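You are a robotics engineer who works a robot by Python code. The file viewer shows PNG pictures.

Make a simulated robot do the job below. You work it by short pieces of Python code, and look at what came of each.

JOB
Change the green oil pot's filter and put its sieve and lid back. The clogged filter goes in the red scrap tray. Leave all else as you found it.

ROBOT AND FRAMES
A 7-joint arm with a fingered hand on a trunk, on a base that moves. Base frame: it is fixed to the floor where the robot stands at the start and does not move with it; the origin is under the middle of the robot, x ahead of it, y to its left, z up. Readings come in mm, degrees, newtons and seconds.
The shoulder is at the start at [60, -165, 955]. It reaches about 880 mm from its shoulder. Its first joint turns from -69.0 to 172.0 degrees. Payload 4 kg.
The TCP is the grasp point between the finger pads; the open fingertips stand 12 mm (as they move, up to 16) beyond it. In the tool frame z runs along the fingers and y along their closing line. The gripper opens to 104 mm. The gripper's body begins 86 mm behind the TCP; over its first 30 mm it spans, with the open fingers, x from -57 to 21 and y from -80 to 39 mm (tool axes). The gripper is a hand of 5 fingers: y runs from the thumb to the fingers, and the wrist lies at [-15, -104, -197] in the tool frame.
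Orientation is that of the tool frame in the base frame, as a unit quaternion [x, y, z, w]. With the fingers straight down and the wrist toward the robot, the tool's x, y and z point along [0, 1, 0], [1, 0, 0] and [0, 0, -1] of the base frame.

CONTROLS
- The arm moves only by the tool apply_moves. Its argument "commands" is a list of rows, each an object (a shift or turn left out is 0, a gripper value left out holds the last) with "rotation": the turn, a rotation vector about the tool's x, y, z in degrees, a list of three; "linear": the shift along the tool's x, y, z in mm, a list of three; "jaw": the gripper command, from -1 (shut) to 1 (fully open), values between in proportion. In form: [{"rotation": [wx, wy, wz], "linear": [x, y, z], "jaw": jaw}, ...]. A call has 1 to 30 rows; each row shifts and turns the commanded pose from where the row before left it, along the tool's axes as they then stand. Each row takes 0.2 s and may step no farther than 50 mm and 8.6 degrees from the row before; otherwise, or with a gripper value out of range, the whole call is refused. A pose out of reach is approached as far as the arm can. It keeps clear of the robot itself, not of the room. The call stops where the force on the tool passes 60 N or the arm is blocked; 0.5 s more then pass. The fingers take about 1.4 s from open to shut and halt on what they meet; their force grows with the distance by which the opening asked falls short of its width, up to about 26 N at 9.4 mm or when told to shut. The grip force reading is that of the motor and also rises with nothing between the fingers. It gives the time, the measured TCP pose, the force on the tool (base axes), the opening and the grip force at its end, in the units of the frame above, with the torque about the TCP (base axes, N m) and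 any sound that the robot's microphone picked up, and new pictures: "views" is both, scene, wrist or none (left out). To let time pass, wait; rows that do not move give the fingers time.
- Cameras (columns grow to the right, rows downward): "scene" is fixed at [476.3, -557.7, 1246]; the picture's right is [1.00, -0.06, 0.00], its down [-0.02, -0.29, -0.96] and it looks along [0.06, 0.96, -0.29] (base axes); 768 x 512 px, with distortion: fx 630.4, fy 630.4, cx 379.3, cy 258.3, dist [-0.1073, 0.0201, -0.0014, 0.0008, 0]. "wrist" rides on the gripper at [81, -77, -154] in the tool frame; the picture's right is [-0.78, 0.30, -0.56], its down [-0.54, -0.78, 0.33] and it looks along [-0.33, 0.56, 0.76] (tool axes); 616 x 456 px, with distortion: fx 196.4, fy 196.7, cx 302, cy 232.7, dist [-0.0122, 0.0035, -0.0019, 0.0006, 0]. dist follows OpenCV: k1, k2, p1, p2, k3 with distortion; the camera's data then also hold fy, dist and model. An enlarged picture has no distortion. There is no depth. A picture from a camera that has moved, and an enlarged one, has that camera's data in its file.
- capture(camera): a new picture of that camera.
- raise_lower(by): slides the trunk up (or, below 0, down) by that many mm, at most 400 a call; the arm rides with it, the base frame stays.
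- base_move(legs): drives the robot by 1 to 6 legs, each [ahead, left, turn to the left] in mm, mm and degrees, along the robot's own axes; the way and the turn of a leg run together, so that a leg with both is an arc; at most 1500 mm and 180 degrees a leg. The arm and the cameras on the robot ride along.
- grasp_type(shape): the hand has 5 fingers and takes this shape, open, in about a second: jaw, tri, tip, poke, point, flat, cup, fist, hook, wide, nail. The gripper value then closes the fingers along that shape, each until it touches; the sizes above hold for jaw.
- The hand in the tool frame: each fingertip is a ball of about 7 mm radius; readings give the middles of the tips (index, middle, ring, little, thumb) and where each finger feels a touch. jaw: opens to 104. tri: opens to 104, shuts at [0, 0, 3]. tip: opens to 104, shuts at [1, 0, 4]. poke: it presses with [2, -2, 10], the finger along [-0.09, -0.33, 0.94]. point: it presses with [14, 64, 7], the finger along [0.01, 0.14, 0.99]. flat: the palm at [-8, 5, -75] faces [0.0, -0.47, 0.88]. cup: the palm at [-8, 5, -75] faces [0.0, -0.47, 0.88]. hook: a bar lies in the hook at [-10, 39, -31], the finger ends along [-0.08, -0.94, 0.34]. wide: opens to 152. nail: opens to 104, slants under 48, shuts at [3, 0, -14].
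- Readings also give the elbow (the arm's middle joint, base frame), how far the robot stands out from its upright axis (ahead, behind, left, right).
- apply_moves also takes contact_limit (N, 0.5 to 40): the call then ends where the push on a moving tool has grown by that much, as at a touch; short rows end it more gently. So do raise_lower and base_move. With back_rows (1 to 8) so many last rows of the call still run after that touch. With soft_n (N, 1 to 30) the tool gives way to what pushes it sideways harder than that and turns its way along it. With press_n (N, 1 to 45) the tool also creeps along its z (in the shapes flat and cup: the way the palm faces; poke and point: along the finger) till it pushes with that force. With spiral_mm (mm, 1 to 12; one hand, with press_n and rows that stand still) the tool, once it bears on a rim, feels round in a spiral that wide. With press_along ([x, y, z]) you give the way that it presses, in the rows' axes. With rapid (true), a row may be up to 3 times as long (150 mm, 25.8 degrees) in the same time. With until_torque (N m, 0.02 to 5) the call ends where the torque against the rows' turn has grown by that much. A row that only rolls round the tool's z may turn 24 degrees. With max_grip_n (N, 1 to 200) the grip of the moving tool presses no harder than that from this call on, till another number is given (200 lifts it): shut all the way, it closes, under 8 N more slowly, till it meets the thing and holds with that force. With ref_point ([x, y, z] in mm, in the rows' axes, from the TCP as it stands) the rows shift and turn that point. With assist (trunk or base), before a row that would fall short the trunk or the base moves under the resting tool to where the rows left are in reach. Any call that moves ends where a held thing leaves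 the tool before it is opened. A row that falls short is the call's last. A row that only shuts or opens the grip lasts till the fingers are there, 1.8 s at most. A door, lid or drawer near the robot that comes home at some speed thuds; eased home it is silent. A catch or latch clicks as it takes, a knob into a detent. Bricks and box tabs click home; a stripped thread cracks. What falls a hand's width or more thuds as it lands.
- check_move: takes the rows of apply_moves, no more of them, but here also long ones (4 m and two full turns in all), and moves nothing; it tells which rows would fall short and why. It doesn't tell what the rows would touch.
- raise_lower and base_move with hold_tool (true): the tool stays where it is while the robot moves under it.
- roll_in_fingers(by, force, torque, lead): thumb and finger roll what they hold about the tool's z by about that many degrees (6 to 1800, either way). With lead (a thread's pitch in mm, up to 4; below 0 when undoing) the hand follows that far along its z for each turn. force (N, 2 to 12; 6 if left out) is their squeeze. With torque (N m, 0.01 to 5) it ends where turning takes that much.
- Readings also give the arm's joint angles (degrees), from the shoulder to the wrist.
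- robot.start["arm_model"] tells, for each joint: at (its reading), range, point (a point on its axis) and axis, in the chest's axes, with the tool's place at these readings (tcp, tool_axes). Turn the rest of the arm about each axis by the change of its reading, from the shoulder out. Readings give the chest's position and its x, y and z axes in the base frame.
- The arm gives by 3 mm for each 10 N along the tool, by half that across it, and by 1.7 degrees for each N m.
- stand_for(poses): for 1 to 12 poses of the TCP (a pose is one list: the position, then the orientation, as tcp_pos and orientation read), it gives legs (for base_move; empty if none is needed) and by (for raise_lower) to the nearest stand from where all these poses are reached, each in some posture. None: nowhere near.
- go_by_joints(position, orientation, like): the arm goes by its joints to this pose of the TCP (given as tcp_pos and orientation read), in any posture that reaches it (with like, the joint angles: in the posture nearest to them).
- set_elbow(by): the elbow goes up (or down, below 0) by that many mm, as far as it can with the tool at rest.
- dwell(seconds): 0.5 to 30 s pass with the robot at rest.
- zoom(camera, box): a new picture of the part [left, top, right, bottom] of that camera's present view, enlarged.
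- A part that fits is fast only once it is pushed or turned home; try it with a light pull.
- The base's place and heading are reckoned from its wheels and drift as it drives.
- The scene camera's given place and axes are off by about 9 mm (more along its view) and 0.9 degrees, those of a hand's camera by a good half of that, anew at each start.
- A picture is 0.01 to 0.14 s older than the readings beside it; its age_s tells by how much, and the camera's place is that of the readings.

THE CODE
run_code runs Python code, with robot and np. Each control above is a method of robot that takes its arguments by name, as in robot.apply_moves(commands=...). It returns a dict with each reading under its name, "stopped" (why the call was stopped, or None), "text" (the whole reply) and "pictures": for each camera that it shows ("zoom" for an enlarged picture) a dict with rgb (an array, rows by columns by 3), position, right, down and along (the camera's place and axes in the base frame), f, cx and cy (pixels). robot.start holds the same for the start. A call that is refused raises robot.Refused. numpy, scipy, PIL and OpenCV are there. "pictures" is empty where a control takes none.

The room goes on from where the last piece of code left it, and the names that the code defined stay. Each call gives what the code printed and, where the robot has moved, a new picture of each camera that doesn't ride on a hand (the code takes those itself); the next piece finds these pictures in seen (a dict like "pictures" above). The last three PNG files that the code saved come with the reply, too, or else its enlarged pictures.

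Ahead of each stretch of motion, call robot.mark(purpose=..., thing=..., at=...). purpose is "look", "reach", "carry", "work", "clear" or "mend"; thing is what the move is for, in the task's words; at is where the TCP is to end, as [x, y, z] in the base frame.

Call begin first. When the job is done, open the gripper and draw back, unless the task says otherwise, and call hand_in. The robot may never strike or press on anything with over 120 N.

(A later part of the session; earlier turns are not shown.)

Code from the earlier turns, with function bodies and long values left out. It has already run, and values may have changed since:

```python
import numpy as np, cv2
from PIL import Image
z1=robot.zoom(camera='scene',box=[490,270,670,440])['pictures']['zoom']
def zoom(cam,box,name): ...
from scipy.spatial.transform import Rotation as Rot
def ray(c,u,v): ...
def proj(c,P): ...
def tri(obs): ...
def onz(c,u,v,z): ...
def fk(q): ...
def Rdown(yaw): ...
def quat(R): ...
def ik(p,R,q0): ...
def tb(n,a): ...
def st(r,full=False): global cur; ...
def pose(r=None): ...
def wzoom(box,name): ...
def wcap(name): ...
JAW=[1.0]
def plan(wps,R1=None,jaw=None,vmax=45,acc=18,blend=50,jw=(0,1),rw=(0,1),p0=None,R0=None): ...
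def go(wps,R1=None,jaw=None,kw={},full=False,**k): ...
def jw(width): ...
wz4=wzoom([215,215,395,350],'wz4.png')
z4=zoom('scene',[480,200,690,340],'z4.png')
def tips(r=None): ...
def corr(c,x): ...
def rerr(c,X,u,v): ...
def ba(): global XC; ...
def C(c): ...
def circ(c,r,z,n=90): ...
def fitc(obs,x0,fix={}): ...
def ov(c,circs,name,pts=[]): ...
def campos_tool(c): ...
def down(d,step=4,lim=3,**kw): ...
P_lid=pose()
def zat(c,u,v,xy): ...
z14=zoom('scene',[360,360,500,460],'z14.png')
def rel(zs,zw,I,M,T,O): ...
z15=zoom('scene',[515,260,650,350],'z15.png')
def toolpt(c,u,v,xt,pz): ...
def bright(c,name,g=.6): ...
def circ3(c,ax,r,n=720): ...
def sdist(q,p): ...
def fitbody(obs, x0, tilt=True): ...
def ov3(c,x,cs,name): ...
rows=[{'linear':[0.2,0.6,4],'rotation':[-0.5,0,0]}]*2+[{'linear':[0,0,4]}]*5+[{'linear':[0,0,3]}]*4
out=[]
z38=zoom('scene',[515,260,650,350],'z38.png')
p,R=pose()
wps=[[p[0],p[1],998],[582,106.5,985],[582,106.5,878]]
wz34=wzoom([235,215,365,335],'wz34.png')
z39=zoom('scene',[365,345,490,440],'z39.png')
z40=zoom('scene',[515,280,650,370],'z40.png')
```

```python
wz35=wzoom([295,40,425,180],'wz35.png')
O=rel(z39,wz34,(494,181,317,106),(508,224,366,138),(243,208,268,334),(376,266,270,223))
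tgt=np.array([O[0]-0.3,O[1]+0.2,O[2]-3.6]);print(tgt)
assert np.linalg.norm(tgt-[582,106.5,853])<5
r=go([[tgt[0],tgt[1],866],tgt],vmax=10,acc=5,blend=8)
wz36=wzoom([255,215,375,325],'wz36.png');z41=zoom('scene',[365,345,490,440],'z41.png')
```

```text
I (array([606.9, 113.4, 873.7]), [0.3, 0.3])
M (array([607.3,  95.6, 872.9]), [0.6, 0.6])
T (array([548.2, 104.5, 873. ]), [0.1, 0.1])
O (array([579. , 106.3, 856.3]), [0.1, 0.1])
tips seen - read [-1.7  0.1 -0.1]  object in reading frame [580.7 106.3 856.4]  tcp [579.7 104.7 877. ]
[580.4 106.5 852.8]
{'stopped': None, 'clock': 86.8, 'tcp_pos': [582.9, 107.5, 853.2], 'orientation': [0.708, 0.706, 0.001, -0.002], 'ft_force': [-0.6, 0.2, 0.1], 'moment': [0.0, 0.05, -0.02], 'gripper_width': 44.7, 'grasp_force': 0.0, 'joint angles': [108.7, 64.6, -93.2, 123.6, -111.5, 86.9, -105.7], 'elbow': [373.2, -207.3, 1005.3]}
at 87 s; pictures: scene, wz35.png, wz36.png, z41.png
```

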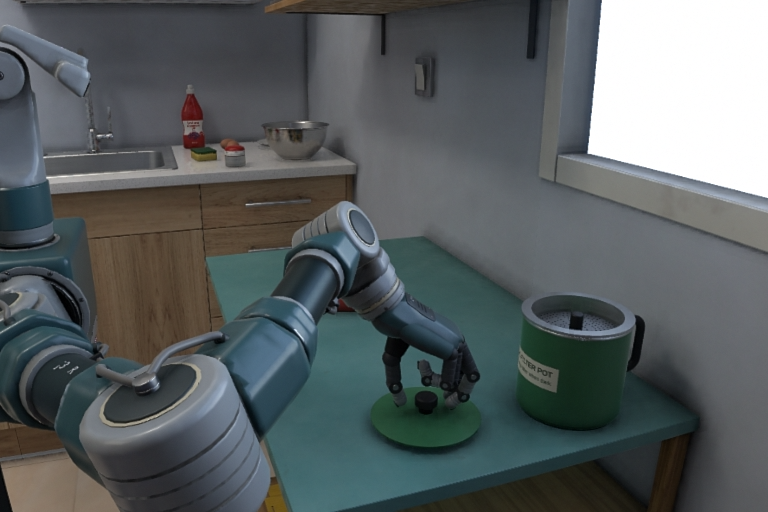

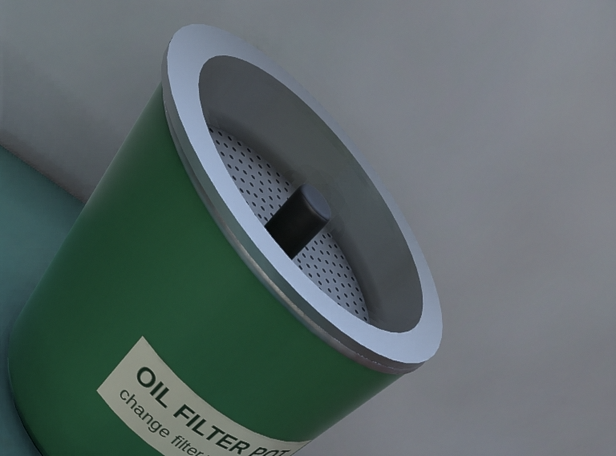

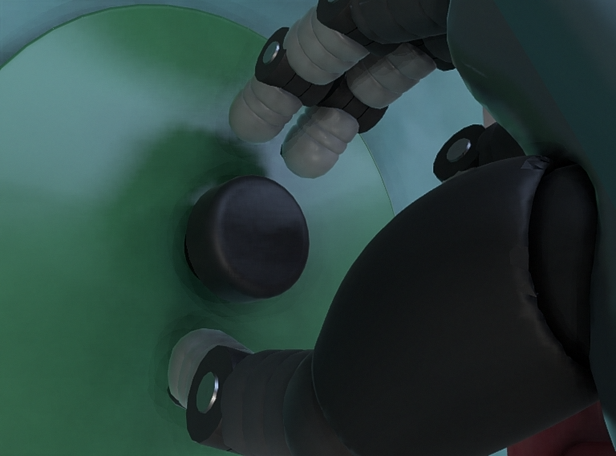

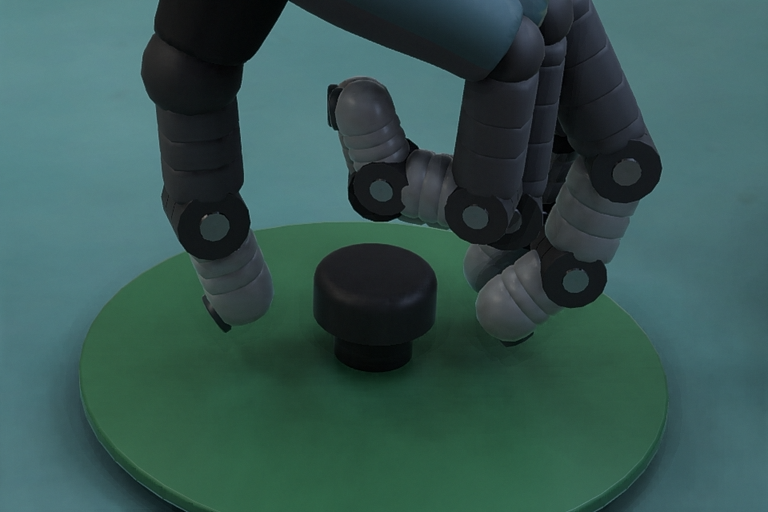

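```python
r=st(robot.apply_moves(commands=[{'linear':[0,0.4,0],'jaw':jw(38)},{'jaw':-1},{'jaw':-1}],max_grip_n=14),True);JAW[0]=-1
assert 15<r['gripper_width']<26
robot.mark(purpose='carry',thing='lid of the green oil pot',at=[769,137,973])
p,R=pose()
r=go([[p[0],p[1],1022],[770,137.5,1022],[770,137.5,997]],blend=[62,25],vmax=34,acc=9)
wz37=wzoom([190,190,370,345],'wz37.png');z42=zoom('scene',[510,250,660,360],'z42.png')
print(campos_tool(wz37),wz37['position'])
```

```text
clock: 89.0
tcp_pos: [583.1, 107.6, 852.7]
orientation: [0.708, 0.706, 0.0, -0.001]
ft_force: [-0.5, -0.1, -0.5]
mean force: [0.12, -0.01, 0.56]
moment: [-0.01, 0.0, -0.03]
gripper_width: 22.0
grasp_force: 14.0
shape: tri
fingertips: [[8.6, 16.8, 4.0], [-8.6, 19.0, 3.0], [-25.1, -7.4, -58.8], [-35.9, -8.1, -65.8], [0.5, -17.2, 1.7]]
touch: [[6.8, 13.2, 4.3], [-6.8, 14.2, 3.8], -, -, [0.0, -12.5, 2.9]]
joint angles: [108.6, 64.6, -93.2, 123.6, -111.6, 86.9, -105.7]
elbow: [373.2, -207.3, 1005.3]
joints allow a turn about the tool's z of: [300.0, -50.0]
trunk travel left (down, up): [-452.0, 458.0]
robot x, y, heading: [41.7, 180.0, 15.8]
stands out: [554.0, 240.0, 240.0, 533.0]
chest position: [44.6, 176.9, 957.3]
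chest axes: [[0.9622, 0.2725, -0.0021], [-0.2725, 0.9622, 0.0031], [0.0029, -0.0024, 1.0]]
{'stopped': None, 'clock': 92.3, 'tcp_pos': [766.9, 139.9, 997.7], 'orientation': [0.708, 0.706, 0.0, -0.001], 'ft_force': [-0.9, -0.3, -1.1], 'moment': [0.0, 0.04, 0.02], 'gripper_width': 21.3, 'grasp_force': 13.9, 'joint angles': [114.4, 37.4, -89.1, 66.2, -104.4, 85.3, -137.0], 'elbow': [441.8, -78.6, 1072.5]}
[  80.3  -75.4 -154.9] [ 691.9  220.2 1152.8]
at 92 s; pictures: scene, wz37.png, z42.png
```

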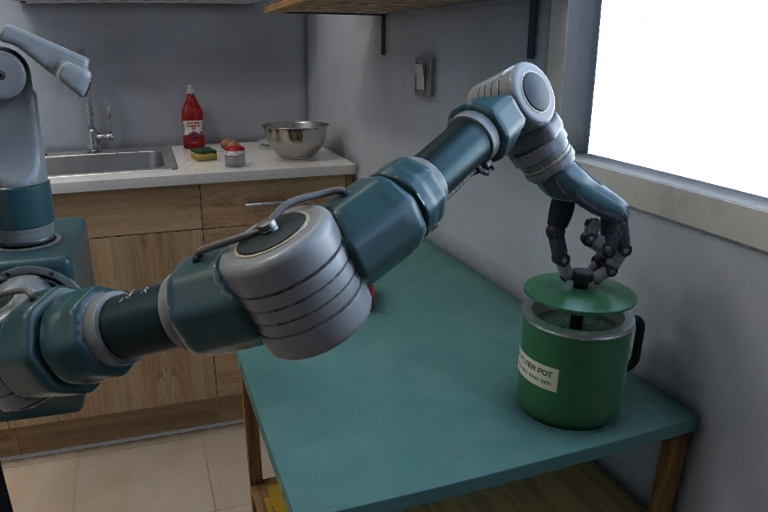

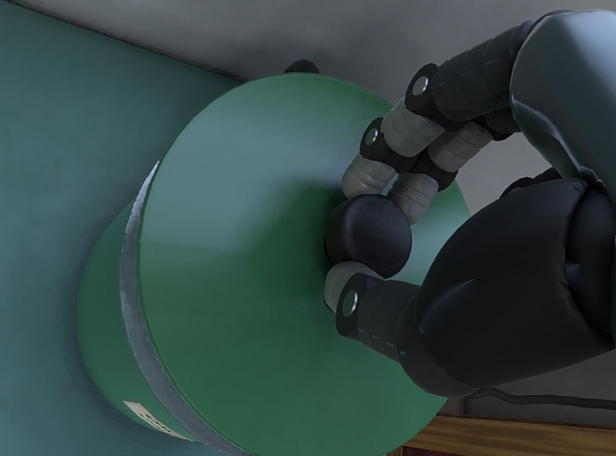

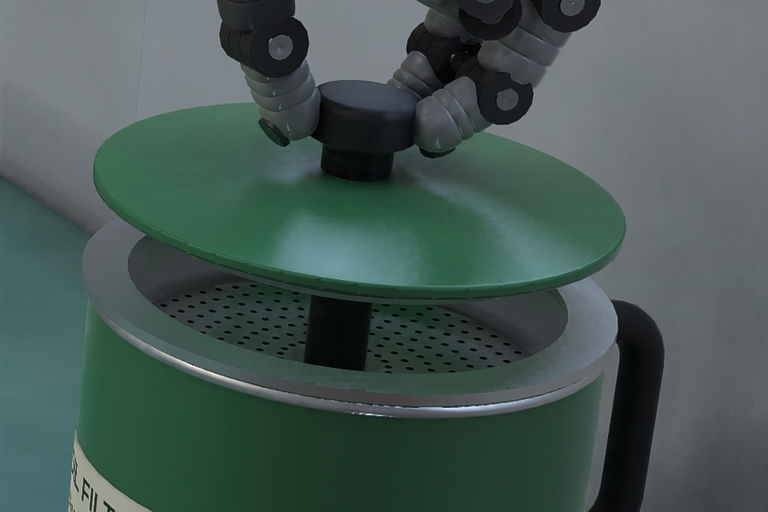

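```python
print('lid now');xl=fitbody([(z42,0,66.6,[(94,168),(120,133),(180,110),(250,103),(520,142),(585,176),(626,222),(600,262),(520,285),(430,289),(320,277),(200,247),(120,205)]),
 (wz37,0,66.6,[(139,250),(152,180),(190,120),(245,81),(300,72),(370,92),(152,330),(190,402),(250,452),(420,430),(467,205)]),(z42,25.5,0.01,[])],[767,138,975])
print('lid first');xl0=fitbody([(z4,0,66.6,[(151,382),(200,340),(270,327),(450,348),(520,382),(562,430),(500,473),(400,481),(300,466),(200,428)]),(wz4,0,66.6,[(7,190),(50,95),(150,43),(250,68),(305,138),(326,215),(160,393),(60,338),(15,262)])],[767,136,950])
print('sieve');xs=fitbody([(z40,0,67.2,[(36,152),(70,103),(150,75),(260,68),(400,83),(520,112),(620,160),(680,228),(640,279),(550,306),(440,313),(300,298),(170,262),(70,207)]),(wz37,0,67.2,[(120,275),(128,220),(145,180),(130,340),(160,400),(200,442)])],[767,137,948],tilt=False)
print('knob',tri([(C(z42),367,94),(C(wz37),380,232)]))
ov3(z42,xl,[(0,66.6),(25.5,12),(6,9)],'o1.png');ov3(wz37,xl,[(0,66.6),(25.5,12)],'o2.png')
```

```text
lid now
[767.5 139.4 974.9   0.2  -0.3] rms 0.63
lid first
[767.5 135.1 951.3   0.1  -0.1] rms 0.81
sieve
[766.4 137.7 947.6   0.   -0. ] rms 0.86
knob (array([ 768.3,  139.3, 1001. ]), [0.4, 0.4])
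at 92 s; pictures: o1.png, o2.png
```

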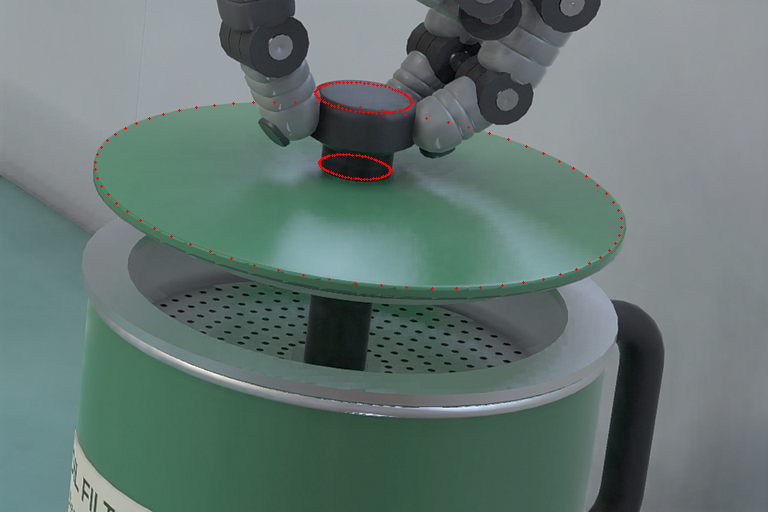

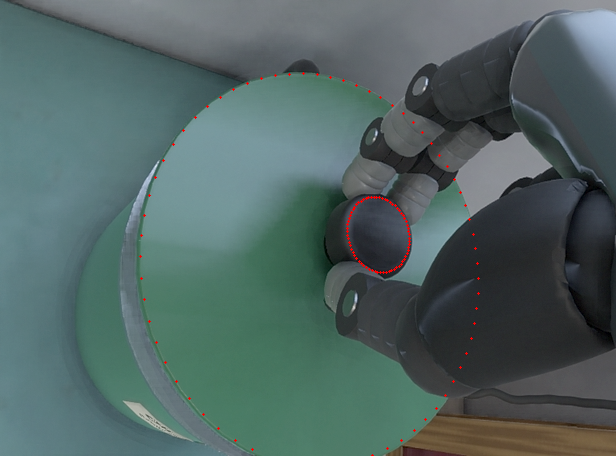

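```python
rows=[{'linear':[-1.15,-0.35,4]}]*2+[{'linear':[0,0,4]}]*2+[{'linear':[0,0,3]}]*5
r=st(robot.apply_moves(commands=rows,contact_limit=5),True)
wz38=wzoom([190,190,370,345],'wz38.png');z43=zoom('scene',[530,255,635,330],'z43.png');z44=zoom('scene',[490,270,670,440],'z44.png')
```

```text
clock: 94.7
tcp_pos: [766.9, 135.5, 974.2]
orientation: [0.708, 0.706, 0.001, -0.002]
ft_force: [0.1, -0.1, 0.3]
moment: [0.03, 0.0, 0.0]
gripper_width: 21.6
grasp_force: 14.3
shape: tri
fingertips: [[8.6, 16.8, 4.0], [-8.5, 18.0, 3.3], [-25.7, -4.2, -65.6], [-36.7, -5.1, -70.8], [0.3, -16.7, 1.2]]
touch: [[6.4, 13.0, 3.8], [-6.1, 13.0, 4.4], -, -, [0.5, -12.1, 3.1]]
joint angles: [112.4, 39.4, -89.5, 69.4, -105.4, 83.5, -135.2]
elbow: [446.2, -86.5, 1060.8]
joints allow a turn about the tool's z of: [80.0, -30.0]
trunk travel left (down, up): [-453.0, 457.0]
robot x, y, heading: [41.7, 180.0, 15.8]
stands out: [742.0, 240.0, 240.0, 434.0]
chest position: [45.9, 177.3, 957.6]
chest axes: [[0.9622, 0.2724, -0.003], [-0.2723, 0.9622, 0.0028], [0.0036, -0.0018, 1.0]]
stopped in row 9: the force on the tool changed by as much as was asked; the commanded pose now lies on the row's line, as far along as the tool got
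at 95 s; pictures: scene, wz38.png, z43.png, z44.png
```

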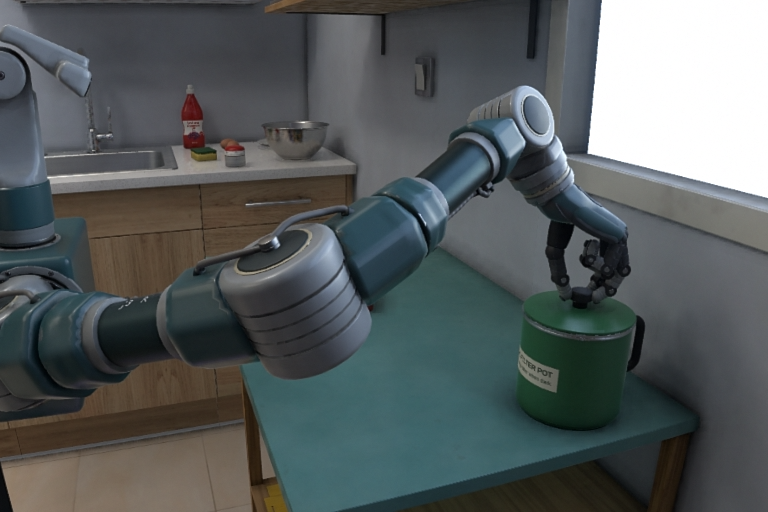

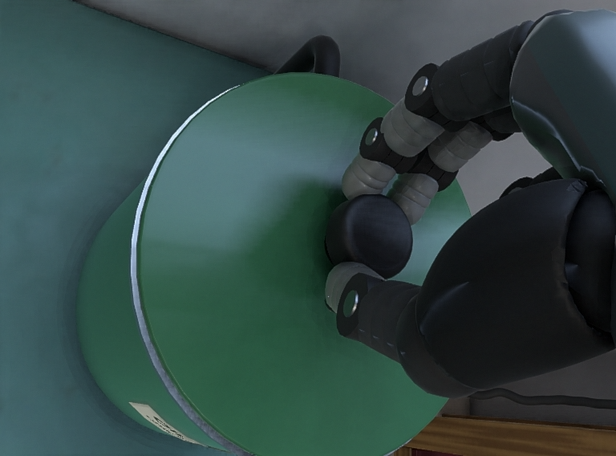

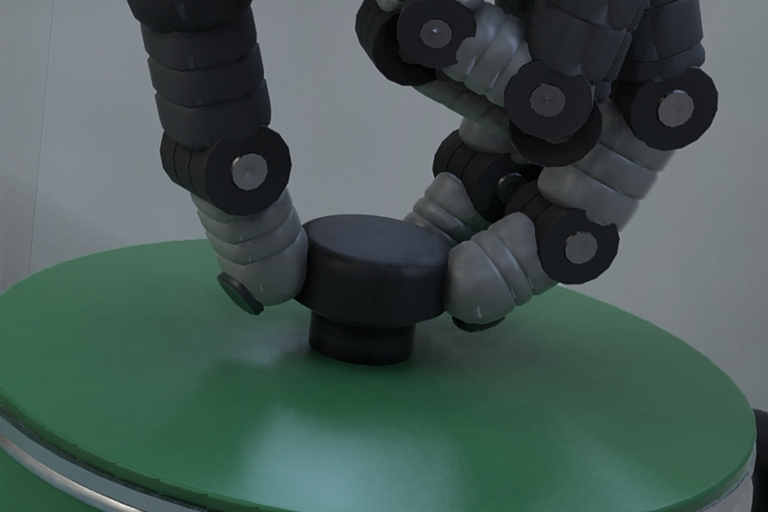

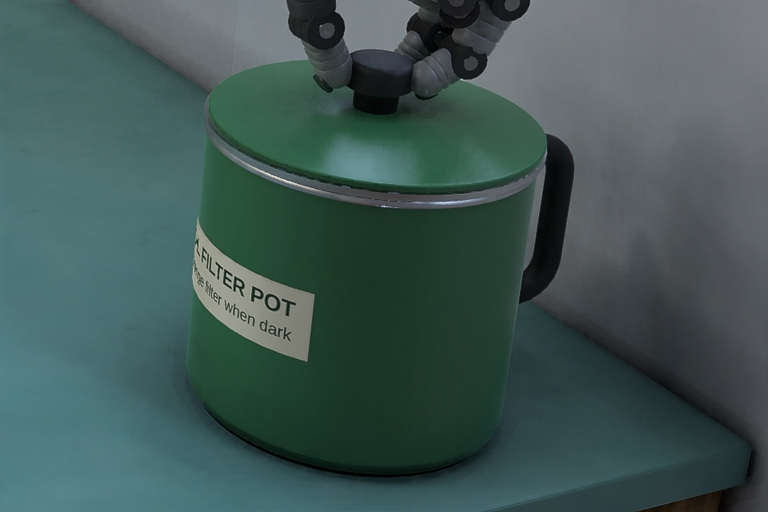

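```python
robot.mark(purpose='work',thing='lid of the green oil pot',at=[766.5,135.5,973.5])
r=st(robot.apply_moves(commands=[{'linear':[0,-0.5,0]}]+[{'linear':[0,0,0]}]*3,press_n=7),True)
z45=zoom('scene',[530,255,635,330],'z45.png')
robot.mark(purpose='clear',thing='lid of the green oil pot',at=[620,190,1080])
r=st(robot.apply_moves(commands=[{'linear':[0,0,-2.5],'jaw':-1},{'jaw':jw(50)}]));JAW[0]=jw(50)
z46=zoom('scene',[530,255,635,330],'z46.png')
```

```text
clock: 95.7
tcp_pos: [767.7, 136.1, 974.2]
orientation: [0.708, 0.706, 0.005, 0.0]
ft_force: [2.1, -0.7, 6.5]
mean force: [1.44, -0.25, 4.22]
moment: [0.02, -0.04, 0.0]
gripper_width: 21.6
grasp_force: 14.3
shape: tri
fingertips: [[8.6, 16.8, 4.0], [-8.5, 18.0, 3.3], [-25.7, -4.2, -65.6], [-36.7, -5.1, -70.8], [0.3, -16.7, 1.2]]
touch: [[7.2, 12.9, 4.3], [-5.6, 13.3, 4.0], -, -, [0.0, -12.6, 3.2]]
joint angles: [112.3, 39.7, -89.5, 70.0, -105.6, 83.3, -134.8]
elbow: [444.0, -87.4, 1061.8]
joints allow a turn about the tool's z of: [80.0, -30.0]
trunk travel left (down, up): [-453.0, 457.0]
robot x, y, heading: [41.7, 180.0, 15.8]
stands out: [741.0, 240.0, 240.0, 436.0]
chest position: [45.6, 177.3, 957.7]
chest axes: [[0.9622, 0.2724, -0.0027], [-0.2724, 0.9622, 0.0027], [0.0033, -0.0018, 1.0]]
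{'stopped': None, 'clock': 97.4, 'tcp_pos': [766.7, 134.9, 972.0], 'orientation': [0.708, 0.707, 0.001, -0.001], 'ft_force': [0.3, 0.1, 0.7], 'moment': [0.0, 0.01, 0.0], 'gripper_width': 49.5, 'grasp_force': 0.1, 'joint angles': [112.2, 39.7, -89.5, 70.0, -105.5, 83.5, -134.8], 'elbow': [441.6, -88.3, 1059.4]}
at 97 s; pictures: scene, z45.png, z46.png
```

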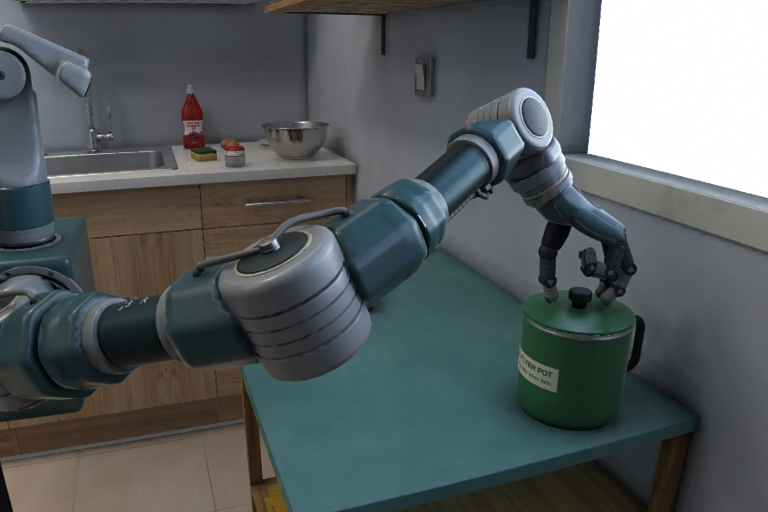

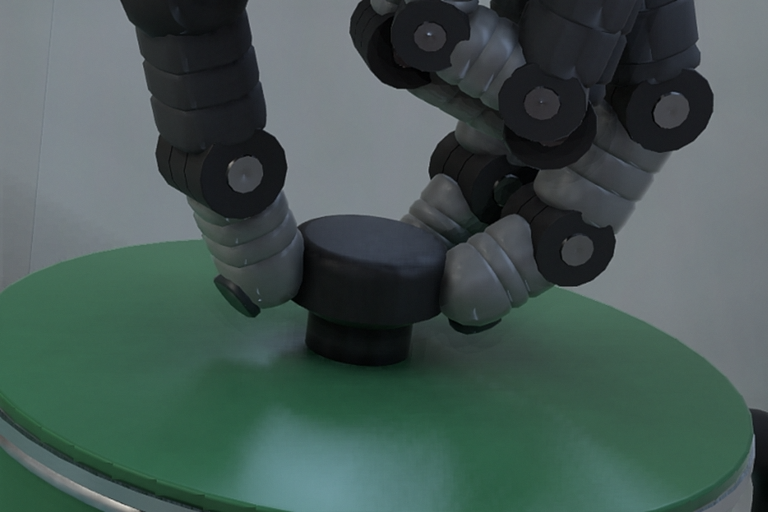

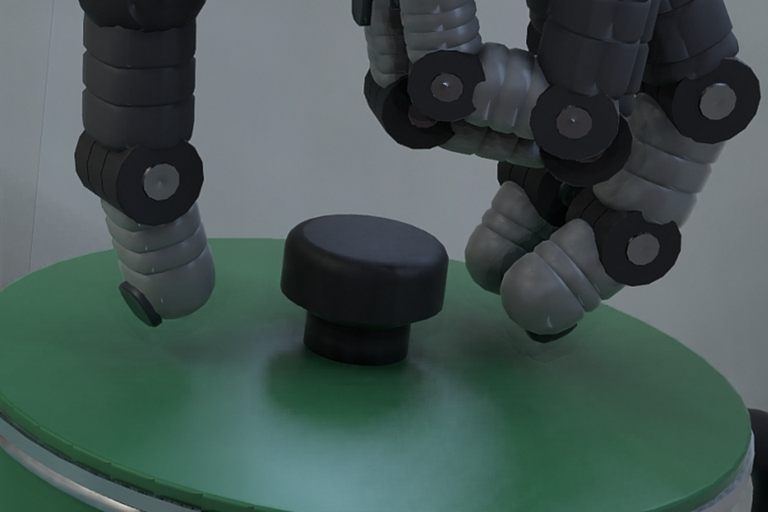

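```python
robot.mark(purpose='clear',thing='lid of the green oil pot',at=[590,200,1080])
p,R=pose()
r=go([[p[0],p[1],1055],[590,200,1080]],Rdown(0),1.0,blend=50,vmax=38,acc=11,jw=(.15,.9))
z47=zoom('scene',[490,270,670,440],'z47.png')
Image.fromarray(np.hstack([z1['rgb'][:,150:620],z47['rgb'][:,150:620]])).save('cmp.png')
w7=wcap('w7.png');c=proj(C(w7),[480,499,840])[0];print(c)
wz39=wzoom([int(max(0,c[0]-60)),int(c[1]-45),int(max(0,c[0]-60)+120),int(c[1]+45)],'wz39.png')
```

```text
{'stopped': None, 'clock': 99.9, 'tcp_pos': [591.3, 200.4, 1081.8], 'orientation': [0.706, 0.708, -0.001, 0.002], 'ft_force': [-0.2, 0.4, -1.1], 'moment': [0.0, 0.01, 0.02], 'gripper_width': 101.4, 'grasp_force': 0.2, 'joint angles': [127.4, 37.5, -84.4, 91.1, -94.7, 104.0, -115.0], 'elbow': [408.6, -89.2, 1131.3]}
[-73.1 266.7]
at 100 s; pictures: scene, cmp.png, w7.png, wz39.png
```

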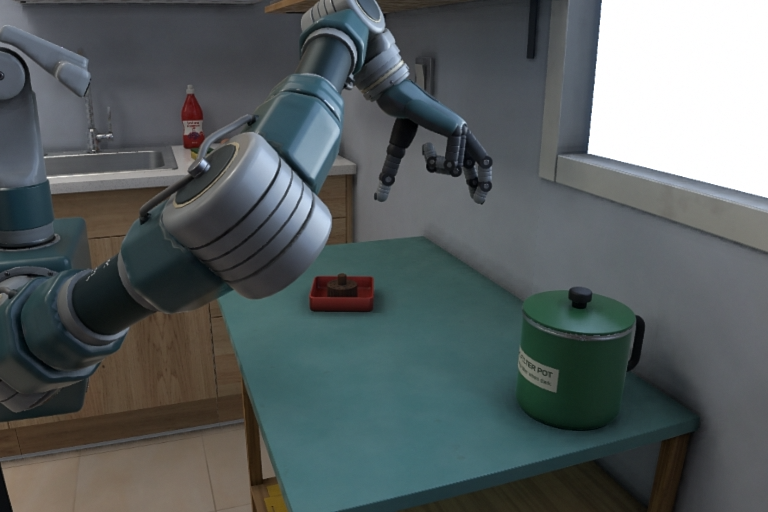

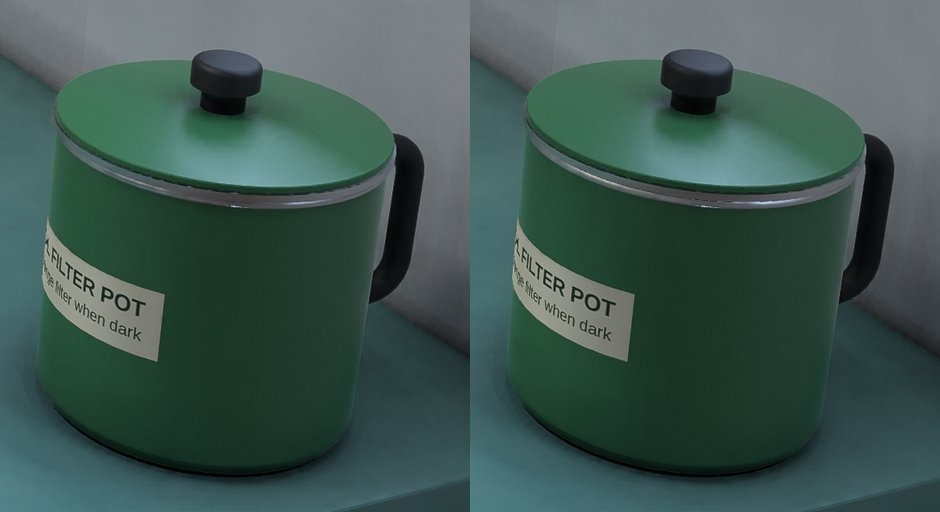

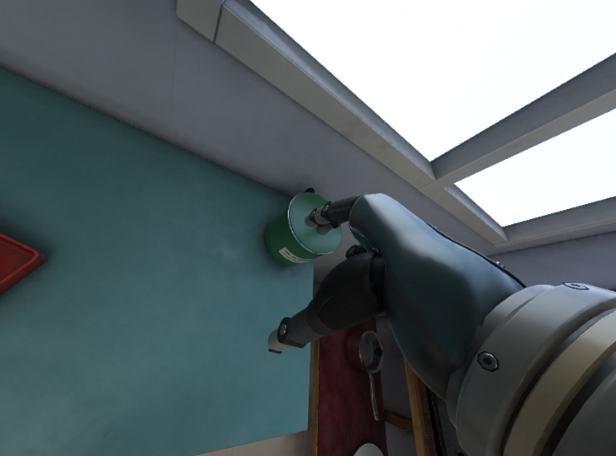

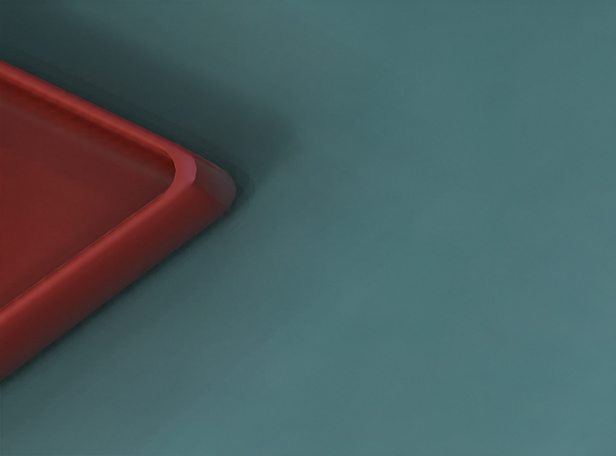

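Request:
hand_in()

```text
Handed in.
```

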